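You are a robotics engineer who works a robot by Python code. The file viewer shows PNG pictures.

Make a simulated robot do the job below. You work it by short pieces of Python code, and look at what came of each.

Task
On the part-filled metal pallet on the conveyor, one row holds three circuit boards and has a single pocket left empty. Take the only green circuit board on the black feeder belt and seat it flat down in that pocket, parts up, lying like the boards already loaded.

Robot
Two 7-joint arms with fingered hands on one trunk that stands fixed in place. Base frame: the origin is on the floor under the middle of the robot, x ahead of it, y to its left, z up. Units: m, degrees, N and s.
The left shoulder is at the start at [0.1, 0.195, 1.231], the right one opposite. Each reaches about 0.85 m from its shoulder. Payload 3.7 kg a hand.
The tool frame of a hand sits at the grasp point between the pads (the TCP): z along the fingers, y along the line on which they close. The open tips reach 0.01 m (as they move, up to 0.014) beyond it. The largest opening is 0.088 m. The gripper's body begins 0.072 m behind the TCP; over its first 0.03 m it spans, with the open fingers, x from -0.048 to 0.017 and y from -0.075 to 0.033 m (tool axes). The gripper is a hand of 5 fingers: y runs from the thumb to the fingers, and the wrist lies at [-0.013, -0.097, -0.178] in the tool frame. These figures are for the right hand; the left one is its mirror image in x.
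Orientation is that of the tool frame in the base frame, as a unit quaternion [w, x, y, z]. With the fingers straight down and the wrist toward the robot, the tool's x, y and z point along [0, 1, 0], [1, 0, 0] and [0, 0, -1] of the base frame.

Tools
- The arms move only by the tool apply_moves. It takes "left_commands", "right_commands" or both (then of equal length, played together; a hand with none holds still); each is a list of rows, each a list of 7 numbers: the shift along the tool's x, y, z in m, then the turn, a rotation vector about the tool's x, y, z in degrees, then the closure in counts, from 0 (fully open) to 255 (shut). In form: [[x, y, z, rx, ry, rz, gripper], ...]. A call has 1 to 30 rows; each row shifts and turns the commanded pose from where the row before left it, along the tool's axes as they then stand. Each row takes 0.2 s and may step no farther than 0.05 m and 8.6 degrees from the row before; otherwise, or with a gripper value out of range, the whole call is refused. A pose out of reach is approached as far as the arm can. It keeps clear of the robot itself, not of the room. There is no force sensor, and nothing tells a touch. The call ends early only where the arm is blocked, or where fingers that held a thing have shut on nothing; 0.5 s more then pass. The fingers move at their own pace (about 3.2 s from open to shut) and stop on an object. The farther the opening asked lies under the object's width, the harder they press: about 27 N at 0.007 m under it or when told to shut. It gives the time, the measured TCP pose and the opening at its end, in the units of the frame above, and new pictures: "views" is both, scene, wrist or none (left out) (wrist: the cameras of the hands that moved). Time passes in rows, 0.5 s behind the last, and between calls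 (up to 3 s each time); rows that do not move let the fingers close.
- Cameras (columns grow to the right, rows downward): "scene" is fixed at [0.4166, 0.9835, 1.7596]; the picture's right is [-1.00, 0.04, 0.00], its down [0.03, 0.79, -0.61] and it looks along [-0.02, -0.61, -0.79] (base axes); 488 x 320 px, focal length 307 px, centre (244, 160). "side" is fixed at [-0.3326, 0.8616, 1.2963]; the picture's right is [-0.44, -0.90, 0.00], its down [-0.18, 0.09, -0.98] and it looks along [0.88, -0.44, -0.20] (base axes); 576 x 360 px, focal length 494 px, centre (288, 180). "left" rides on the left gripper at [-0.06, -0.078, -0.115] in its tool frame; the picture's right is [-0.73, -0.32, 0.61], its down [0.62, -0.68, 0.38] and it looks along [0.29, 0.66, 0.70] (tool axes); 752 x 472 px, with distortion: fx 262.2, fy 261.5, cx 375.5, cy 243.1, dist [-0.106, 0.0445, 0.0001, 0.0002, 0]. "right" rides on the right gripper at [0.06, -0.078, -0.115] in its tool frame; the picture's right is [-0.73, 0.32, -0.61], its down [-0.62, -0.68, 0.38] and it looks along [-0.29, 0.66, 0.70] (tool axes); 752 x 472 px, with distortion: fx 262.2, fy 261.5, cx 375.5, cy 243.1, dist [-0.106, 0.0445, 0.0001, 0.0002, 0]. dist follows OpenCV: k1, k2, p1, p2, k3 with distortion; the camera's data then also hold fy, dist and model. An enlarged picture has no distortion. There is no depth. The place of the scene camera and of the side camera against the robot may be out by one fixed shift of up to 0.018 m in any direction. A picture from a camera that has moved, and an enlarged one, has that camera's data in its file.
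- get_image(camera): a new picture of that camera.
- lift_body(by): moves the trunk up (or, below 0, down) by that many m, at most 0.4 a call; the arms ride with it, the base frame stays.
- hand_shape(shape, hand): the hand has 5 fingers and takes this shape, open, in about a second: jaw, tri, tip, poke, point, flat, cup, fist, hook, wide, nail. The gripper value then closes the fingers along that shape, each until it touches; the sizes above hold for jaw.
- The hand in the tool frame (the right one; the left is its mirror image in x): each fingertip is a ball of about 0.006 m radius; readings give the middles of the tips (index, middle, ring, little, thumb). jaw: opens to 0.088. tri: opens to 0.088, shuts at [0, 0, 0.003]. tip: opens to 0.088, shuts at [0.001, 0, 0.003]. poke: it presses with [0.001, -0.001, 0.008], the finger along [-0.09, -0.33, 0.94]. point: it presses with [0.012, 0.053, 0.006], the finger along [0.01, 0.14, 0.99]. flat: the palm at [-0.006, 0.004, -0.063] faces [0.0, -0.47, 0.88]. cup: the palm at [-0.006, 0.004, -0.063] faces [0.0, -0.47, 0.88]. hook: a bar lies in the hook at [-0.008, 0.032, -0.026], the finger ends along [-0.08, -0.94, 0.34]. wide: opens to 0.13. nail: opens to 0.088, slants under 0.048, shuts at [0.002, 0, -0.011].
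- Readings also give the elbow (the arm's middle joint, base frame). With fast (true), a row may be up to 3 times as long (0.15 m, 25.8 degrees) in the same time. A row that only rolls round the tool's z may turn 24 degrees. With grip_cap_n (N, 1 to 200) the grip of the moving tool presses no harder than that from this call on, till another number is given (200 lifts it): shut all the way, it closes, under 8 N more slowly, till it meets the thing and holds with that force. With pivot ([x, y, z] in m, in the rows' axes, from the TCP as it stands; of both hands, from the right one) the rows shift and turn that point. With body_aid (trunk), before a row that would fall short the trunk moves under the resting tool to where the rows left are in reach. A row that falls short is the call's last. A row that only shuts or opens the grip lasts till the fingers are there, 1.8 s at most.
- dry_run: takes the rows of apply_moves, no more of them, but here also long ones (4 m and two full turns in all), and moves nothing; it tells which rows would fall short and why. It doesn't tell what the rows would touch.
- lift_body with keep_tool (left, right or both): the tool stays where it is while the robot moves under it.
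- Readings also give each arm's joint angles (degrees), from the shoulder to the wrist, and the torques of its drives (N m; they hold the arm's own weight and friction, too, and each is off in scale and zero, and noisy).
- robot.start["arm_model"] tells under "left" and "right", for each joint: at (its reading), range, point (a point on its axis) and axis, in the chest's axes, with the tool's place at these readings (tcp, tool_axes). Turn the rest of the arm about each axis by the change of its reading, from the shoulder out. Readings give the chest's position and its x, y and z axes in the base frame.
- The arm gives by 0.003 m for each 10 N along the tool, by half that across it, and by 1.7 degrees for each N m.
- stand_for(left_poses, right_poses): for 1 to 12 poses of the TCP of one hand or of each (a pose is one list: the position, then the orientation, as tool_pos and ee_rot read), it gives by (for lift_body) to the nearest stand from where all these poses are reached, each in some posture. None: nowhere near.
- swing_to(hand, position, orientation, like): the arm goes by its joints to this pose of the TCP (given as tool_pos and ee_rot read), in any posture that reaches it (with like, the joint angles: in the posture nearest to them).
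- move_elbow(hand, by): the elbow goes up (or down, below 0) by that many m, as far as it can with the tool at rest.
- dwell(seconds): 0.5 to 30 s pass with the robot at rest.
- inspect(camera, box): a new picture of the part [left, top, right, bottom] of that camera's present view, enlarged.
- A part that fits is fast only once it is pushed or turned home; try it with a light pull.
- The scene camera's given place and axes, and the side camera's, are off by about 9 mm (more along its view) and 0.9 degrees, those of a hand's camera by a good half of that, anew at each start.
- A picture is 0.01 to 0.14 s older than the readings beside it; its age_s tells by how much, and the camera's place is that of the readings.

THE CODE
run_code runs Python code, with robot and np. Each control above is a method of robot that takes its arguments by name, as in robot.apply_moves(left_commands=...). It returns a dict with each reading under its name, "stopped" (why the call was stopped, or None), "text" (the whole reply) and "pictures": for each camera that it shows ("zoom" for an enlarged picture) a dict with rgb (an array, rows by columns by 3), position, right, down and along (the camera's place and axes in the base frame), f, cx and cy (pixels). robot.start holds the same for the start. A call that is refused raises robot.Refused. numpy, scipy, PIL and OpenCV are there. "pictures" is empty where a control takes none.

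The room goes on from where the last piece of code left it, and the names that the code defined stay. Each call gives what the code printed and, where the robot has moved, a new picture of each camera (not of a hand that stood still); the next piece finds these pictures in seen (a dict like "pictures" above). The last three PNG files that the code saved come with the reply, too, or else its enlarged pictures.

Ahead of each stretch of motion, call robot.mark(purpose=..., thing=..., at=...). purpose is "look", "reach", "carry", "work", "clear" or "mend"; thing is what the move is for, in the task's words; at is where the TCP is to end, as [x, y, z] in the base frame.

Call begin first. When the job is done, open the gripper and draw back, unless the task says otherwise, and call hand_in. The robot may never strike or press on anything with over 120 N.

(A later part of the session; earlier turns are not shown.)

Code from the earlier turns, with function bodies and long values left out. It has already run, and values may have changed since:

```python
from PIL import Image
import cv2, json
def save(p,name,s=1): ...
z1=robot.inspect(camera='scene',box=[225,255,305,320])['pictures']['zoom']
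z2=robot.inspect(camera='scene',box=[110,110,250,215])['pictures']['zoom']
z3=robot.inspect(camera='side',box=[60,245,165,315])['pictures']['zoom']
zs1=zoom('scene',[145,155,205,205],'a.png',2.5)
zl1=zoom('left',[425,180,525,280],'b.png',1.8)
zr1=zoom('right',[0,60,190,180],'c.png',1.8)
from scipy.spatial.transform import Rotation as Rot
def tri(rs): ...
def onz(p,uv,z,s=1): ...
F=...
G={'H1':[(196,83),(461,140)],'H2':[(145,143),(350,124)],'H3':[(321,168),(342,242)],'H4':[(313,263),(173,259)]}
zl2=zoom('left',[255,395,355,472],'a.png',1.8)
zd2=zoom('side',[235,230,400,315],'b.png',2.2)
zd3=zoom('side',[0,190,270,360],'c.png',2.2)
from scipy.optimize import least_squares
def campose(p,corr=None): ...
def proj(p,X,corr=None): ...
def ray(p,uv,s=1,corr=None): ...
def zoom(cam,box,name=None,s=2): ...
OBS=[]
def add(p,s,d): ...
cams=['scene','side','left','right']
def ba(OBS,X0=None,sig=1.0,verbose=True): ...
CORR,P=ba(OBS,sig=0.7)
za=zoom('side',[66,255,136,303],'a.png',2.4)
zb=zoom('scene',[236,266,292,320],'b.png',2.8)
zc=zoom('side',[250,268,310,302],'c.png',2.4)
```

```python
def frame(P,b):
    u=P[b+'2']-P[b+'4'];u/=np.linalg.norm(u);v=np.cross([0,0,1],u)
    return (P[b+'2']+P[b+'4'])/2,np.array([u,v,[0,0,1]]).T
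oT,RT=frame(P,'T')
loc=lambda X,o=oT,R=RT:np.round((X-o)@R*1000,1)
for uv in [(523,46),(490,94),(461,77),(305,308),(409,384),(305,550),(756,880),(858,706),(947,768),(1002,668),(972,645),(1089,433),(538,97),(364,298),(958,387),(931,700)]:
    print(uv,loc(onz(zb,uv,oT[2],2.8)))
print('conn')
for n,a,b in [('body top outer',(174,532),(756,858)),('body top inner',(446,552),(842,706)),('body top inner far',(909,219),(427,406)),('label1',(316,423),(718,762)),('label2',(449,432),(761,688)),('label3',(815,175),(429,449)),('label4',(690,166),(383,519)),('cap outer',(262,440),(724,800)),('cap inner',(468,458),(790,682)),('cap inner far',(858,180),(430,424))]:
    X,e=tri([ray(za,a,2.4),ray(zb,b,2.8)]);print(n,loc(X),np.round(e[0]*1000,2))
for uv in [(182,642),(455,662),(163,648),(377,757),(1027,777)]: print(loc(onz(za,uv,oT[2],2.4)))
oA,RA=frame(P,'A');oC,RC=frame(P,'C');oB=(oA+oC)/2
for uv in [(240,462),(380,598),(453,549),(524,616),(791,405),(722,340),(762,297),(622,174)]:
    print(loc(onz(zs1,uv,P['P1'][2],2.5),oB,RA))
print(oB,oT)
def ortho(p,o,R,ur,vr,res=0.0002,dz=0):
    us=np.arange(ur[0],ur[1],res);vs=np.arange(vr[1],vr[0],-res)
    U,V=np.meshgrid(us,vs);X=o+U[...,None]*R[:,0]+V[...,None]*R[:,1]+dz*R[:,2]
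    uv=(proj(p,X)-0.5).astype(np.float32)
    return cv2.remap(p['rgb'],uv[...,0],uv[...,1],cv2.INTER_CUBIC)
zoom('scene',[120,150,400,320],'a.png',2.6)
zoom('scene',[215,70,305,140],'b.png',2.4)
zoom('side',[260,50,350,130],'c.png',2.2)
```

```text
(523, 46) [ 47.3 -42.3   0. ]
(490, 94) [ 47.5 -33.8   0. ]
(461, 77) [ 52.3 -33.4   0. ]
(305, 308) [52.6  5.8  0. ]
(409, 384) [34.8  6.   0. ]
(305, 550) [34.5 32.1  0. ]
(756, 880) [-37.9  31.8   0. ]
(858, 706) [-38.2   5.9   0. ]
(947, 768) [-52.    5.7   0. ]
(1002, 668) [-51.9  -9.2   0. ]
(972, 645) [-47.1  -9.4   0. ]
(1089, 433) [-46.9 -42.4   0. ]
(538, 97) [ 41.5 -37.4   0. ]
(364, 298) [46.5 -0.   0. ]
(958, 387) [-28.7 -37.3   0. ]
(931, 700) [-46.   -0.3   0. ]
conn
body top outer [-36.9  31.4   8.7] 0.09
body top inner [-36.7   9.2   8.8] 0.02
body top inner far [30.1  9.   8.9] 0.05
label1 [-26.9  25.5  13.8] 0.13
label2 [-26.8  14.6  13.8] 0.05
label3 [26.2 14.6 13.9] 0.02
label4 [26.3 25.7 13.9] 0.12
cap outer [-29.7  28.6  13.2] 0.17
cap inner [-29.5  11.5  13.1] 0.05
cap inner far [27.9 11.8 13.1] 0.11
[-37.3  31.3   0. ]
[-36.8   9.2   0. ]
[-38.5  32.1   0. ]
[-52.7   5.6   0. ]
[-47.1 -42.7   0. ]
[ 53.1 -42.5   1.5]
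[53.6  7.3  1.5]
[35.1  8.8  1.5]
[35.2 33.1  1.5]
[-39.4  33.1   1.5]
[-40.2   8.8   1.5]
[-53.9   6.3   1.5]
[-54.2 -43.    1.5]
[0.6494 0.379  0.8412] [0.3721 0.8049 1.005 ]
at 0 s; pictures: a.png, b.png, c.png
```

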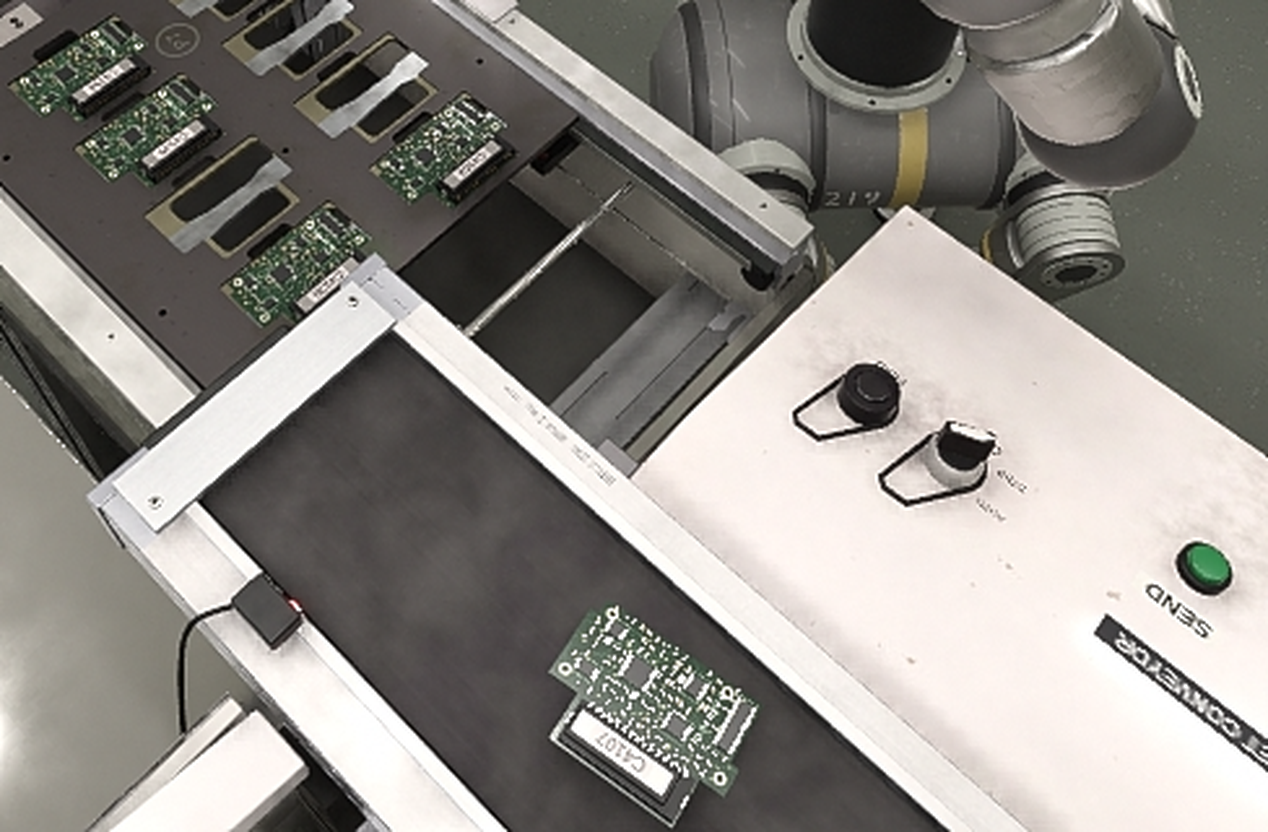

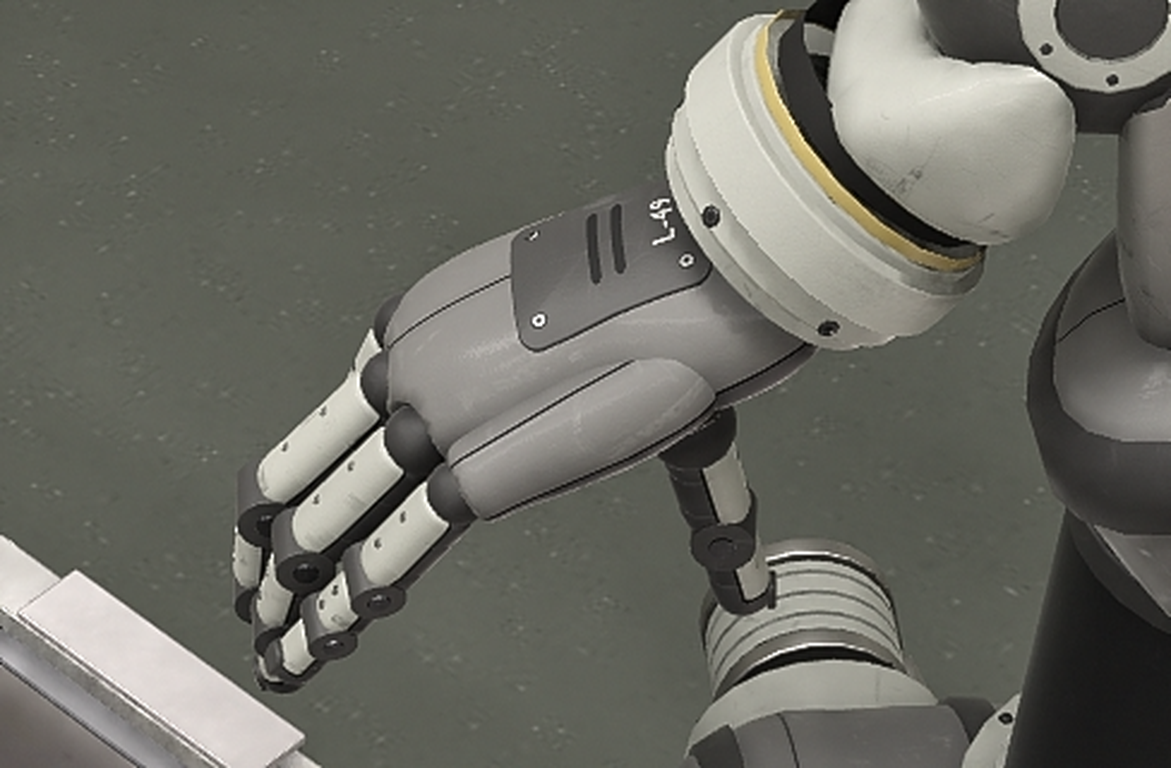

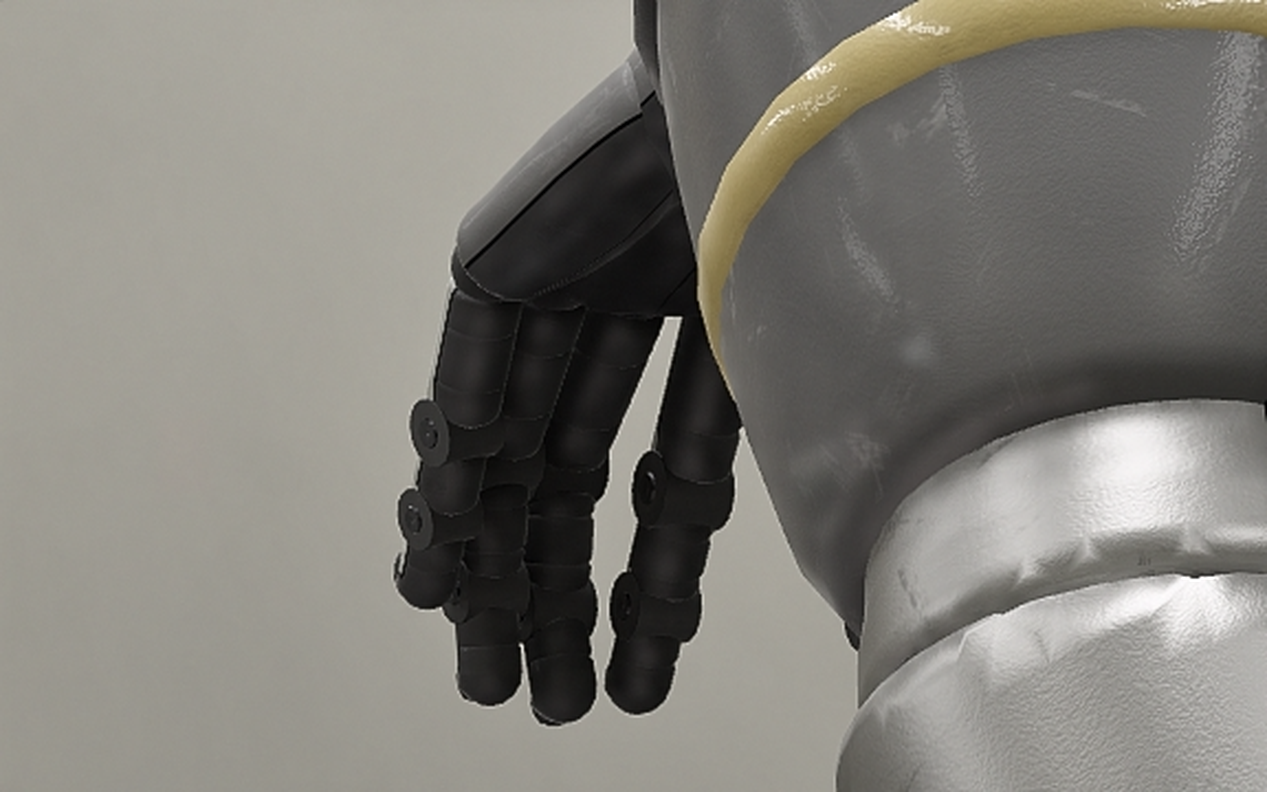

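```python
def Rtool(yaw):
    y=np.array([np.cos(np.radians(yaw)),np.sin(np.radians(yaw)),0]);z=np.array([0,0,-1.])
    return np.array([np.cross(y,z),y,z]).T
def q_of(R): q=Rot.from_matrix(R).as_quat();return [float(q[3]),*map(float,q[:3])]
def R_of(q): return Rot.from_quat([*q[1:],q[0]]).as_matrix()
def rows_to(p0,R0,poses,grips):
    rows=[]
    for (p,R),g in zip(poses,grips):
        rows.append([*map(float,R0.T@(p-p0)),*map(float,np.degrees(Rot.from_matrix(R0.T@R).as_rotvec())),float(g)]);p0,R0=p,R
    return rows
gl=np.array([-0.002,0.0202,0.014])
pg=oT+RT@gl; pp=oB+RA@gl
p0=np.array(robot.start['left_tool_pos']);R0=R_of(robot.start['left_ee_rot'])
for off in (90,0,180):
    Rg,Rp=Rtool(-36.35+off),Rtool(45.2+off)
    print(off,robot.stand_for(left_poses=[[*map(float,pg),*q_of(Rg)],[*map(float,pp),*q_of(Rp)]])['text'])
    up=np.array([0,0,0.07])
    print(robot.dry_run(left_commands=rows_to(p0,R0,[(pg+up,Rg),(pg,Rg),(pg+up,Rg),(pp+[0,0,0.23],Rp),(pp,Rp)],[0]*5))['text'])
```

```text
90 by: -0.1
every row is in reach
left fingertips at the last pose, as now bent (base frame): [[0.604, 0.43, 0.853], [0.594, 0.421, 0.852], [0.584, 0.411, 0.855], [0.576, 0.401, 0.871], [0.671, 0.357, 0.854]]
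0 by: None
left hand would fall short: row 1, 2, 3, 4 (row 1: the arm is stretched; short by 0.085 m and 8.0 degrees; another posture of the arm reaches the last pose; with body_aid the robot looks for a place from which the rows are in reach)
left fingertips at the last pose, as now bent (base frame): [[0.674, 0.424, 0.853], [0.664, 0.434, 0.852], [0.654, 0.444, 0.855], [0.644, 0.452, 0.871], [0.6, 0.357, 0.854]]
180 by: None
left hand would fall short: row 1, 2, 3, 4, 5 (row 1: joint 1 at its end (1 is at the shoulder); short by 0.015 m and 6.0 degrees; the last pose is in reach with the trunk moved by -0.1 m; with body_aid the robot looks for a place from which the rows are in reach)
left fingertips at the last pose, as now bent (base frame): [[0.597, 0.361, 0.853], [0.607, 0.35, 0.852], [0.617, 0.341, 0.855], [0.627, 0.333, 0.871], [0.671, 0.428, 0.854]]
at 0 s; pictures: scene, side
```

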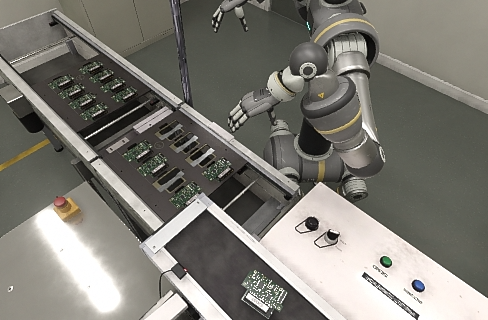

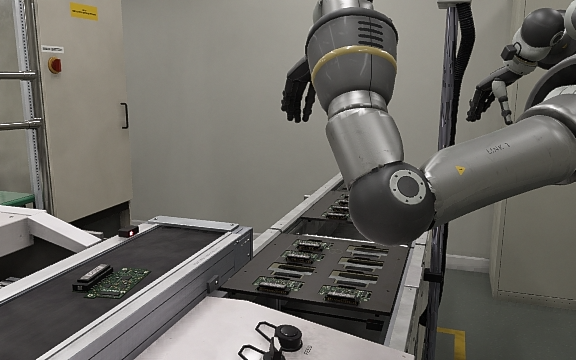

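```python
AM=robot.start['arm_model']['left']
def fk(q):
    T=np.eye(4);pts=[]
    for a,pt,ax,qq in zip(AM['at'],AM['point'],AM['axis'],q):
        pts.append((T@[*pt,1])[:3])
        R=Rot.from_rotvec(np.array(ax)/np.linalg.norm(ax)*np.radians(qq-a)).as_matrix()
        M=np.eye(4);M[:3,:3]=R;M[:3,3]=np.array(pt)-R@pt;T=T@M
    return (T@[*AM['tcp'],1])[:3],T[:3,:3]@np.array(AM['tool_axes']).T,np.array(pts)
def ik(p,R,q0,cp,cR):
    pl=cR.T@(p-cp);Rl=cR.T@R
    def f(q):
        a,b,_=fk(q);return np.r_[(a-pl)*1000,Rot.from_matrix(b@Rl.T).as_rotvec()*300,(q-q0)*0.01]
    lo,hi=np.array(AM['range']).T
    s=least_squares(f,q0,bounds=(lo,hi));return s.x,np.linalg.norm(s.fun[:6]),cp+fk(s.x)[2]@cR.T
cp=np.array(robot.start['chest position']);cR=np.array(robot.start['chest axes']).T
Rg,Rp=Rtool(53.65),Rtool(135.2)
for dz in (0,-0.1):
    q=np.array(AM['at'])
    for p,R in [(pg+up,Rg),(pg,Rg),((pg+pp)/2+[0,0,0.15],Rtool(95)),(pp+[0,0,0.1],Rp),(pp,Rp)]:
        q,e,pts=ik(p,R,q,cp+[0,0,dz],cR);print(dz,q.round(0),round(e,2),pts[3],np.linalg.norm(pts[5]-pts[1]).round(3))
print([np.linalg.norm(np.diff(fk([0,0,0,a,0,0,0])[2][[1,5]],axis=0)).round(3) for a in (2,10,20,30,40,50)])
S={k:dict(v,cam=k) for k,v in robot.start['pictures'].items()}
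print('pole',tri([ray(S['scene'],(187,103)),ray(S['right'],(305,288))]))
print('feeder end',[onz(S['scene'],uv,1.025) for uv in [(203,193),(140,244),(180,270)]])
# tips as seen
tips=p0+np.array(robot.start['left_fingertips'])@R0.T
def mark_img(p,X,name,s=2,r=0.006):
    im=cv2.resize(p['rgb'],None,fx=s,fy=s,interpolation=cv2.INTER_CUBIC)
    im=(255*(im/255.)**0.7).astype(np.uint8)
    o,R=campose(p)
    for x in X:
        d=(x-o)/np.linalg.norm(x-o);a=np.cross(d,[0.1,0.2,1]);a/=np.linalg.norm(a);b=np.cross(d,a)
        t=np.linspace(0,2*np.pi,40)[:,None]
        for uv in proj(p,x+r*(np.cos(t)*a+np.sin(t)*b))*s: cv2.circle(im,(int(uv[0]),int(uv[1])),1,(255,0,0),-1)
    Image.fromarray(im).save(name)
t1=zoom('side',[270,90,330,130]);mark_img(t1,tips,'a.png')
t2=zoom('scene',[220,105,285,140]);mark_img(t2,tips,'b.png',2.4)
t3=zoom('left',[300,200,440,400]);mark_img(t3,tips,'c.png',1.8)
```

```text
0 [ -7.  82.  41.  54.  62. -69.  12.] 0.0 [0.1128 0.5285 1.1986] 0.597
0 [ -6.  78.  34.  54.  62. -61.  13.] 0.0 [0.1073 0.5247 1.1701] 0.597
0 [-32. 108.  33.  85.  68. -89. 103.] 0.0 [0.1977 0.5067 1.3041] 0.513
0 [-66. 147.  40.  61. 106. -91. 153.] 30.05 [0.385  0.3615 1.2799] 0.581
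0 [-66. 147.  28.  70. 110. -73. 158.] 74.83 [0.3832 0.3658 1.2759] 0.559
-0.1 [-10.  93.  48.  47.  67. -75.   8.] 0.01 [0.1311 0.5274 1.1609] 0.612
-0.1 [-12.  85.  46.  53.  64. -70.  11.] 0.0 [0.1157 0.5296 1.1172] 0.6
-0.1 [ -29.  110.   44.   80.   68. -101.   93.] 0.0 [0.1983 0.5017 1.2221] 0.53
-0.1 [ -66.  147.   56.   52.   96. -109.  147.] 4.9 [0.3865 0.3567 1.1869] 0.601
-0.1 [-66. 147.  40.  61. 106. -91. 153.] 30.05 [0.385  0.3615 1.1799] 0.581
[np.float64(0.641), np.float64(0.643), np.float64(0.641), np.float64(0.634), np.float64(0.622), np.float64(0.606)]
pole (array([ 0.6174, -0.0377,  0.8225]), [np.float64(0.013831512862325734), np.float64(0.01383151286232597)])
feeder end [array([0.5159, 0.5391, 1.025 ]), array([0.6634, 0.6806, 1.025 ]), array([0.56  , 0.7468, 1.025 ])]
at 0 s; pictures: a.png, b.png, c.png
```

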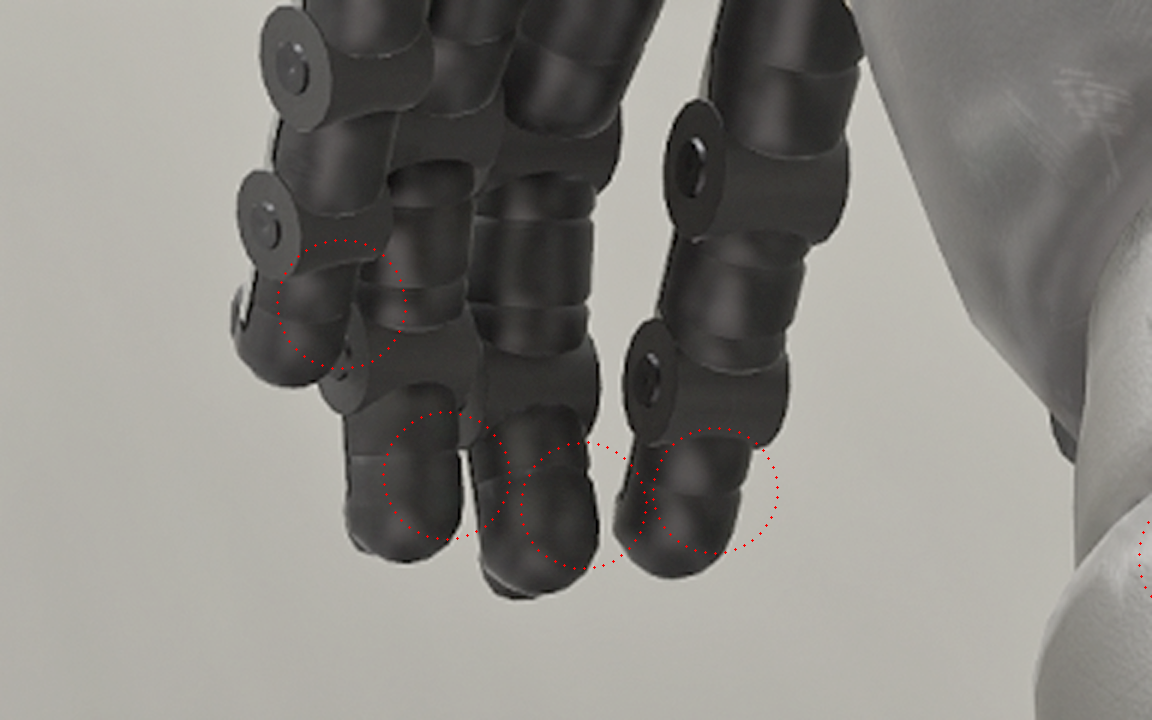

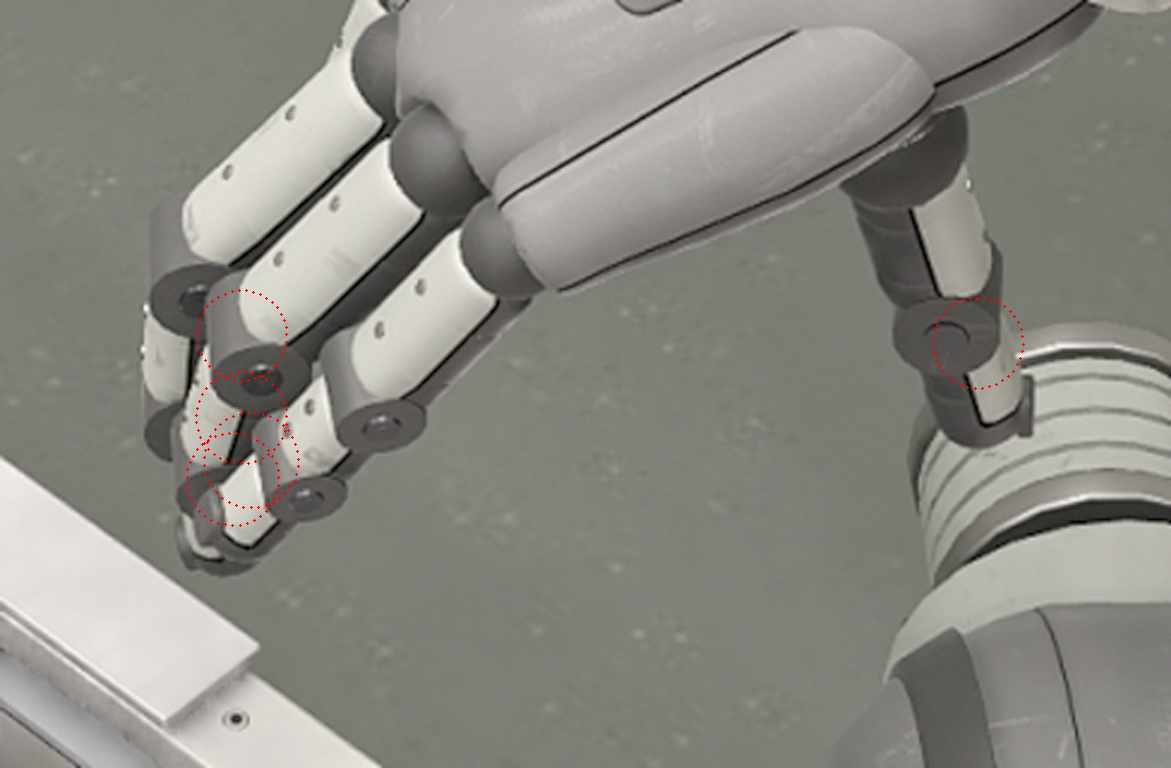

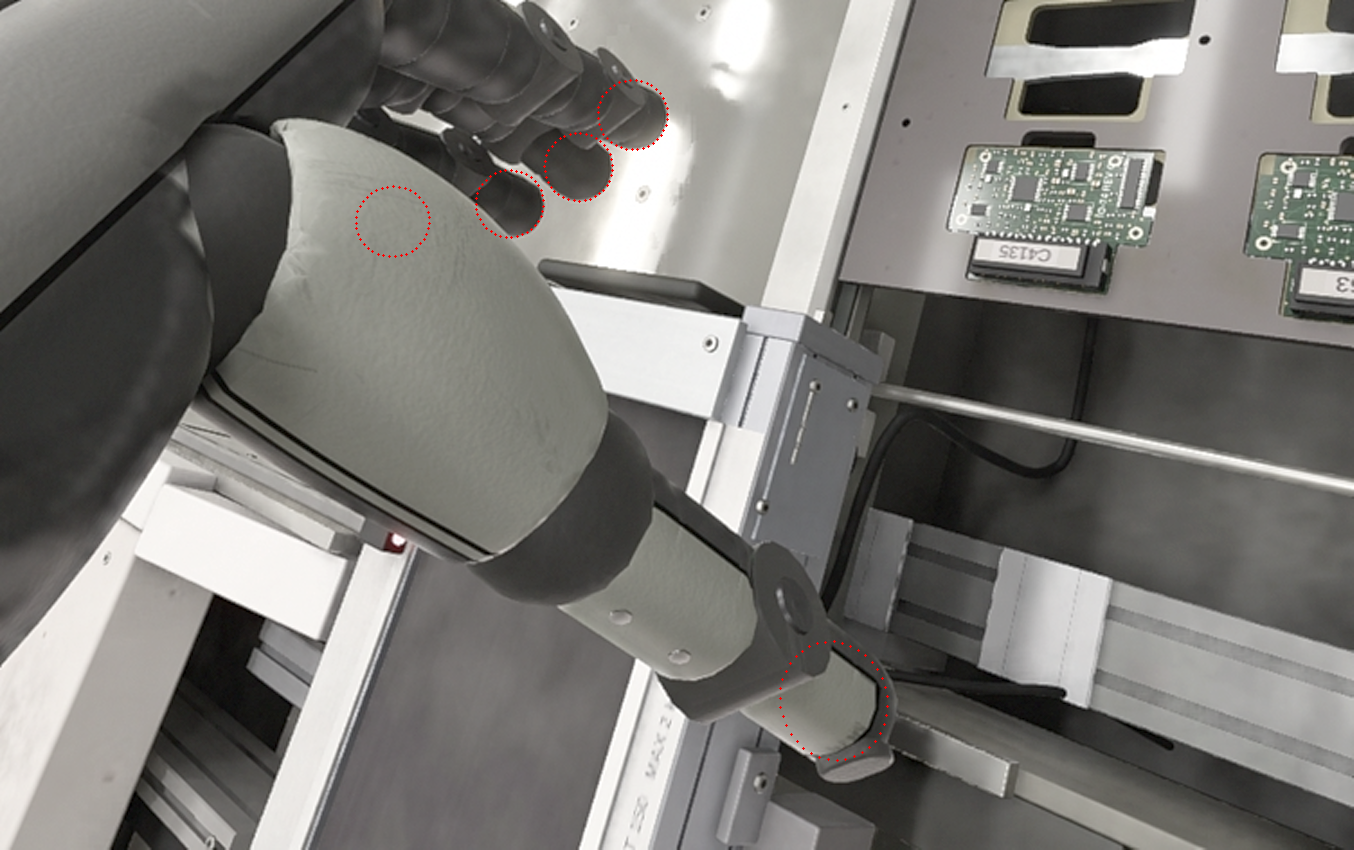

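```python
KN=[]
for i,uv in enumerate([(674,518),(538,534),(403,504),(290,332)]): KN.append((t1,tips[i],np.array(uv)/2,0.001))
KN+= [(t2,tips[4],np.array((977,402))/2.4,0.001),(t2,tips[2],np.array((225,532))/2.4,0.001)]
for i,uv in zip((0,1,2,4),[(634,118),(580,168),(510,204),(843,715)]): KN.append((t3,tips[i],np.array(uv)/1.8,0.0006))
add(zb,2.8,{'T1':(538,97),'T2':(364,298),'T3':(958,387),'T4':(931,700)})
add(za,2.4,{'T2':(1116,255),'T3':(1086,667),'T4':(497,725)})
def ba(OBS,sig=0.7,verbose=True):
    names=sorted({k for _,k,_ in OBS})
    def zof(k,zz): return zz[0] if k[0]=='T' else zz[2] if k[0] in 'PK' else zz[1]
    zz0=np.array([1.0,0.85,0.85])
    x0=np.concatenate([np.zeros(24),zz0]+[onz(*[(p,uv) for p,kk,uv in OBS if kk==k][0],zof(k,zz0))[:2] for k in names])
    def unpack(x):
        corr={c:x[6*i:6*i+6] for i,c in enumerate(cams)}
        P={k:np.array([x[27+2*i],x[28+2*i],zof(k,x[24:27])]) for i,k in enumerate(names)}
        return corr,P
    def res(x):
        corr,P=unpack(x);r=[]
        for p,k,uv in OBS: r+=list((proj(p,P[k],corr)-uv)/p['f']*((P[k]-p['position'])@p['along'])/0.0004)
        for p,X,uv,sd in KN: r+=list((proj(p,X,corr)-uv)/p['f']*((X-p['position'])@p['along'])/sd)
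        for c in cams:
            st,sr=(0.010,0.55) if c in('scene','side') else (0.003,0.3)
            r+=list(corr[c][:3]/st)+list(np.degrees(corr[c][3:])/sr)
        return np.array(r)
    s=least_squares(res,x0,x_scale=0.01)
    corr,P=unpack(s.x)
    C=np.linalg.inv(s.jac.T@s.jac)
    if verbose:
        print('cost',s.cost,'z',s.x[24:27],'sd',np.sqrt(np.diag(C))[24:29])
        for c in cams: print(c,corr[c][:3],np.degrees(corr[c][3:]))
        for (p,k,uv),r in zip(OBS,s.fun[:2*len(OBS)].reshape(-1,2)):
            if np.linalg.norm(r)>1.2: print(p['cam'],k,r)
        print(s.fun[2*len(OBS):2*len(OBS)+2*len(KN)].round(1))
    return corr,P
CORR,P=ba(OBS)
oT,RT=frame(P,'T');oA,RA=frame(P,'A');oC,RC=frame(P,'C');oB=(oA+oC)/2
yawof=lambda R:np.degrees(np.arctan2(R[1,1],R[0,1]))
print(oT,yawof(RT),oB,yawof(RA),yawof(RC),np.linalg.norm(P['T2']-P['T4']),np.linalg.norm(P['A2']-P['A4']))
from scipy.spatial.transform import Slerp
def path(pts,Ra,Rb,n,rot=(0,1)):
    t=np.linspace(0,1,n+1)[1:];s=0.35*t+0.65*(3*t**2-2*t**3)
    from math import comb
    m=len(pts)-1;sl=Slerp([0,1],Rot.from_matrix([Ra,Rb]))
    return [(sum(comb(m,i)*x**i*(1-x)**(m-i)*np.array(pts[i]) for i in range(m+1)),sl(np.clip((x-rot[0])/(rot[1]-rot[0]),0,1)).as_matrix()) for x in s]
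pg=oT+RT@np.array([-0.001,0.0202,0.014]);Rg=Rtool(yawof(RT))
pre=pg+[0,0,0.05]
ps=path([p0,[pre[0],pre[1]-0.03,1.19],pre],R0,Rg,15)
rows=rows_to(p0,R0,ps,np.minimum(np.arange(1,16)*12,130))
print(np.array(rows).round(3));print(robot.dry_run(left_commands=rows)['text'])
```

```text
cost 24.116208021979023 z [1.0106 0.8497 0.8512] sd [0.0014 0.0022 0.0022 0.0018 0.0011]
scene [-0.0156 -0.0083  0.0146] [-0.6622  0.8176 -0.8015]
side [-0.0016  0.0023  0.0119] [-0.3545 -0.1492 -0.2374]
left [ 0.0019  0.0031 -0.0059] [ 0.1181  0.3945 -0.599 ]
right [-0.0003 -0.0063  0.0017] [0.1527 0.1423 0.4253]
[-0.  -0.1  0.2 -0.1 -0.2 -0.1  0.3 -0.3  0.4 -1.1  0.1 -0.   0.3  0.2
  0.2  0.8  0.5  0.9 -1.1 -1.6]
[0.3709 0.7962 1.0106] 53.83555079862741 [0.6447 0.3776 0.8497] 135.12160608355956 135.22387854694978 0.09182675849194538 0.09150382640999549
[[  0.02    0.      0.002  -0.005  -0.002  -1.702  12.   ]
 [  0.029   0.001   0.004  -0.007  -0.004  -2.511  24.   ]
 [  0.034   0.003   0.005  -0.009  -0.005  -3.195  36.   ]
 [  0.038   0.005   0.007  -0.01   -0.005  -3.755  48.   ]
 [  0.038   0.008   0.008  -0.012  -0.006  -4.19   60.   ]
 [  0.037   0.01    0.01   -0.013  -0.006  -4.501  72.   ]
 [  0.033   0.012   0.012  -0.013  -0.007  -4.688  84.   ]
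 [  0.028   0.013   0.013  -0.013  -0.007  -4.75   96.   ]
 [  0.023   0.013   0.014  -0.013  -0.007  -4.688 108.   ]
 [  0.017   0.012   0.015  -0.013  -0.006  -4.501 120.   ]
 [  0.012   0.01    0.015  -0.012  -0.006  -4.19  130.   ]
 [  0.008   0.008   0.014  -0.01   -0.005  -3.755 130.   ]
 [  0.005   0.005   0.013  -0.009  -0.005  -3.195 130.   ]
 [  0.003   0.003   0.01   -0.007  -0.004  -2.511 130.   ]
 [  0.001   0.002   0.007  -0.005  -0.002  -1.702 130.   ]]
every row is in reach
left fingertips at the last pose, as now bent (base frame): [[0.416, 0.85, 1.072], [0.406, 0.859, 1.071], [0.394, 0.867, 1.074], [0.383, 0.874, 1.09], [0.354, 0.773, 1.073]]
at 0 s; pictures: scene, side
```

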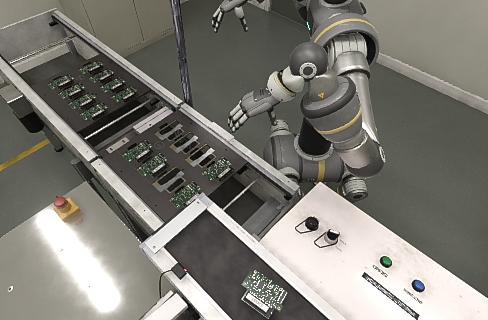

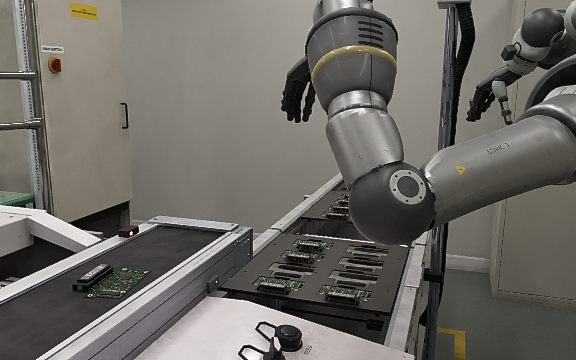

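```python
robot.mark(purpose='reach',thing='green circuit board on the feeder belt',at=[float(x) for x in pg])
r=robot.hand_shape(shape='tri',hand='left')
r=robot.apply_moves(left_commands=rows,views='none')
cmd=ps[-1]
print(r['text']);print(cmd[0])
```

```text
clock: 4.3
left_tool_pos: [0.3827, 0.8127, 1.0744]
left_ee_rot: [0.001, 0.311, 0.95, 0.001]
left_width: 0.0426
left_shape: tri
left_fingertips: [[-0.0067, 0.028, 0.0032], [0.0069, 0.0285, 0.0037], [0.0214, -0.0057, -0.0461], [0.0309, -0.0074, -0.0522], [0.0, -0.0285, 0.0023]]
left_joint angles: [-5.8, 78.2, 43.1, 58.4, 57.2, -70.0, 12.8]
left_joint torques: [3.93, 18.7, 7.92, 2.37, -0.02, 0.48, 0.04]
left_elbow: [0.1085, 0.5245, 1.1792]
right_tool_pos: [0.4318, 0.0133, 1.206]
right_ee_rot: [0.0, 0.707, 0.707, 0.0]
right_width: 0.0874
right_shape: jaw
right_fingertips: [[0.0048, 0.0491, 0.0015], [-0.0083, 0.0503, 0.0026], [-0.023, 0.0505, 0.0], [-0.036, 0.0481, -0.0156], [-0.0004, -0.0496, 0.0013]]
right_joint angles: [112.9, 21.4, -71.3, 126.6, -102.8, 110.3, -80.8]
right_joint torques: [13.83, 0.08, 6.42, -2.58, -0.54, 0.09, -0.11]
right_elbow: [0.4085, -0.2894, 1.3136]
left joints allow a turn about the tool's z of: [30.0, -80.0]
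trunk travel left (down, up): [-0.25, 0.166]
chest position: [0.0792, 0.0012, 1.2339]
chest axes: [[0.9859, 0.0, -0.1672], [0.0, 1.0, -0.0001], [0.1672, 0.0001, 0.9859]]
[0.382  0.8131 1.0746]
at 4 s; pictures: scene, left, side
```

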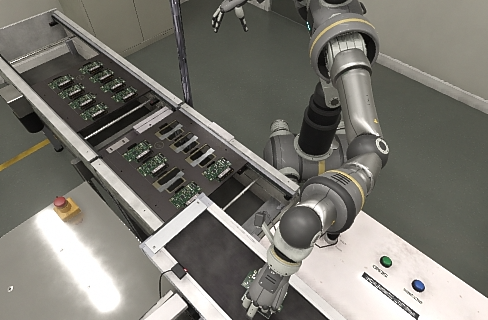

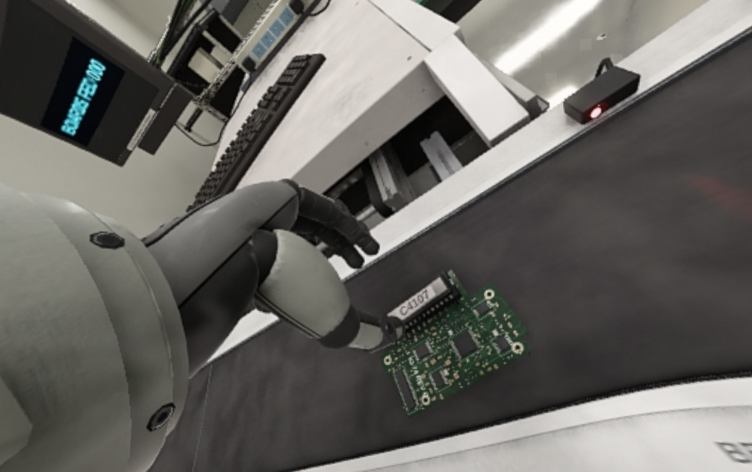

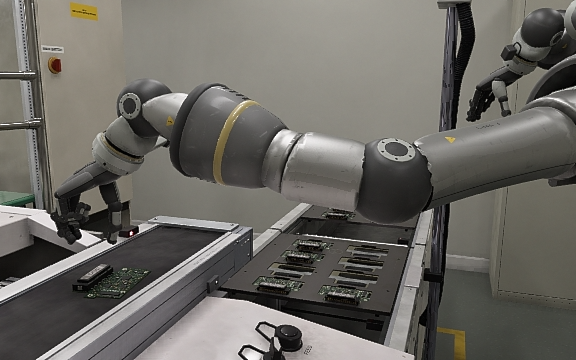

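```python
def tips_of(r): return np.array(r['left_tool_pos'])+np.array(r['left_fingertips'])@R_of(r['left_ee_rot']).T
r1=r;tips1=tips_of(r1)
u1=zoom('side',[45,205,165,305]);mark_img(u1,tips1,'a.png',2.4)
u2=zoom('left',[375,265,535,420]);mark_img(u2,[P['T%d'%i] for i in (1,2,3,4)],'b.png',2,r=0.0005)
u3=zoom('left',[320,215,420,355]);mark_img(u3,tips1[[0,1,4]],'c.png',2)
u4=zoom('scene',[230,255,300,320])
u5=zoom('side',[52,210,130,252])
```

```text
at 4 s; pictures: a.png, b.png, c.png
```

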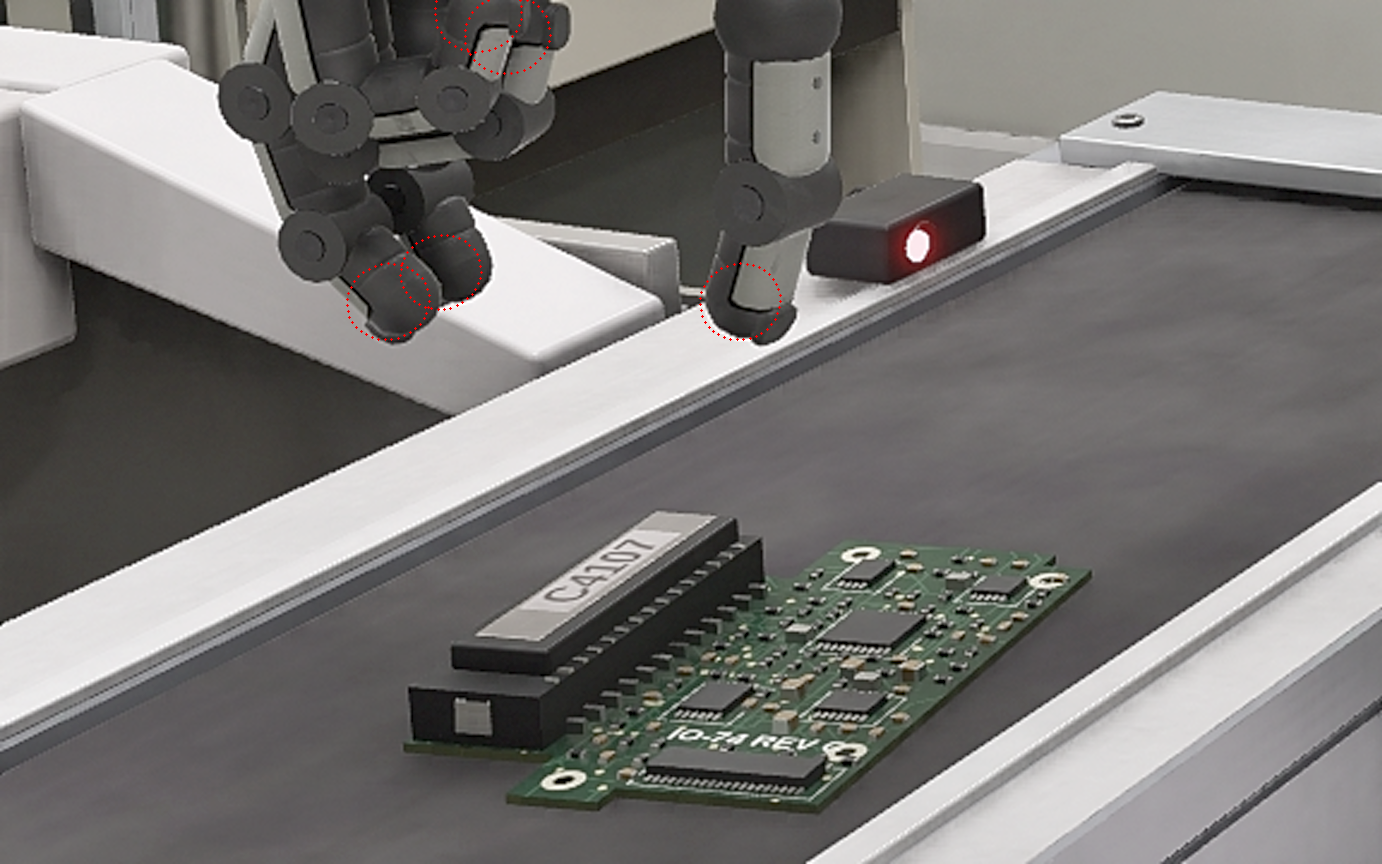

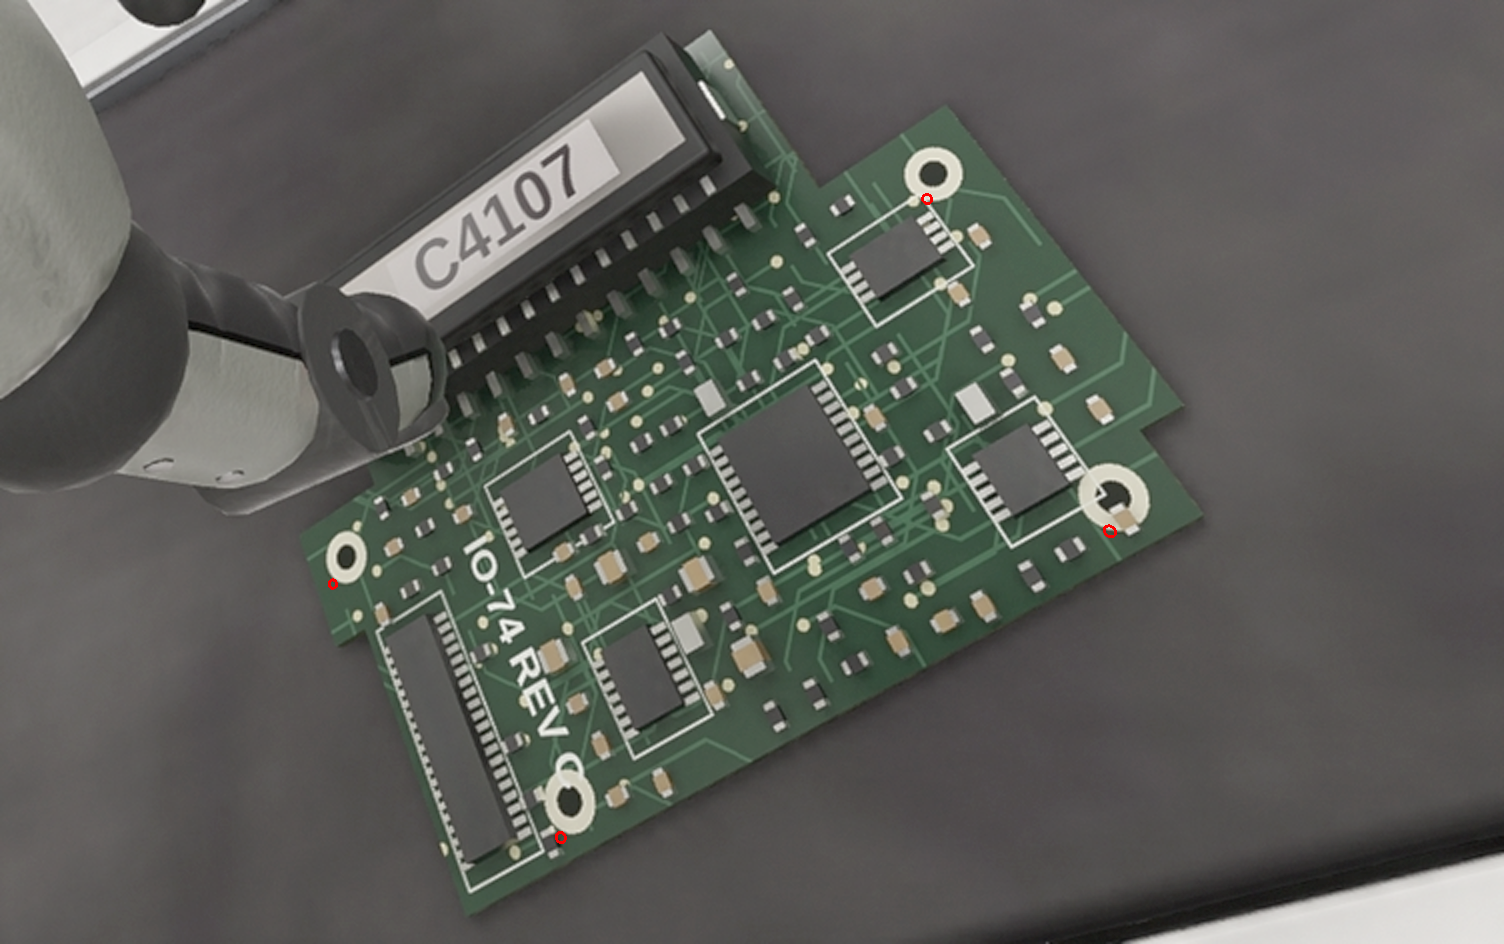

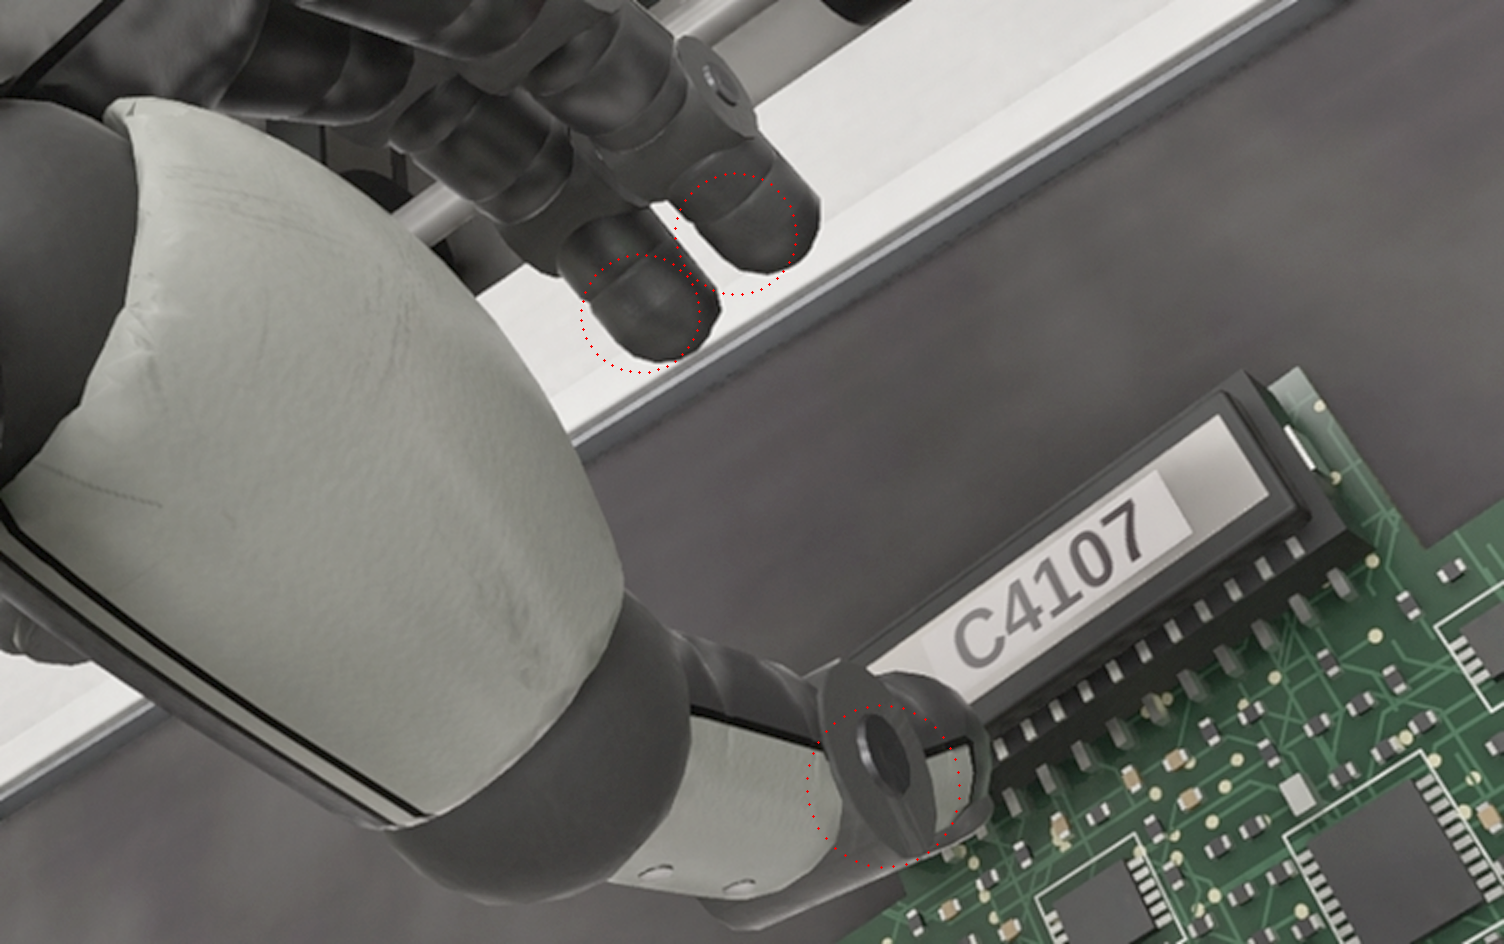

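```python
def rel(p,r):
    Rt=R_of(r['left_ee_rot']);Rc=np.array([p['right'],p['down'],p['along']]).T
    return Rt.T@(p['position']-np.array(r['left_tool_pos'])),Rot.from_matrix(Rt.T@Rc)
for p,rr in ((t3,robot.start),(u2,r1),(u3,r1),(seen['left'],r1)):
    a,b=rel(p,rr);print(a,np.degrees(b.as_rotvec()))
print(np.degrees(Rot.from_matrix(cmd[1].T@R_of(r1['left_ee_rot'])).as_rotvec()))
mark_img(u5,tips1,'a.png',2.4);mark_img(u4,tips1,'b.png',2.4)
```

```text
[-0.0585 -0.0768 -0.1137] [ -39.5014  -45.8152 -136.1132]
[-0.0606 -0.0765 -0.1137] [ -39.1614  -45.7152 -136.0903]
[-0.0606 -0.0765 -0.1137] [ -39.1614  -45.7152 -136.0903]
[-0.0606 -0.0765 -0.1137] [ -39.1614  -45.7152 -136.0903]
[-0.1446 -0.0734  0.0892]
at 4 s; pictures: a.png, b.png
```

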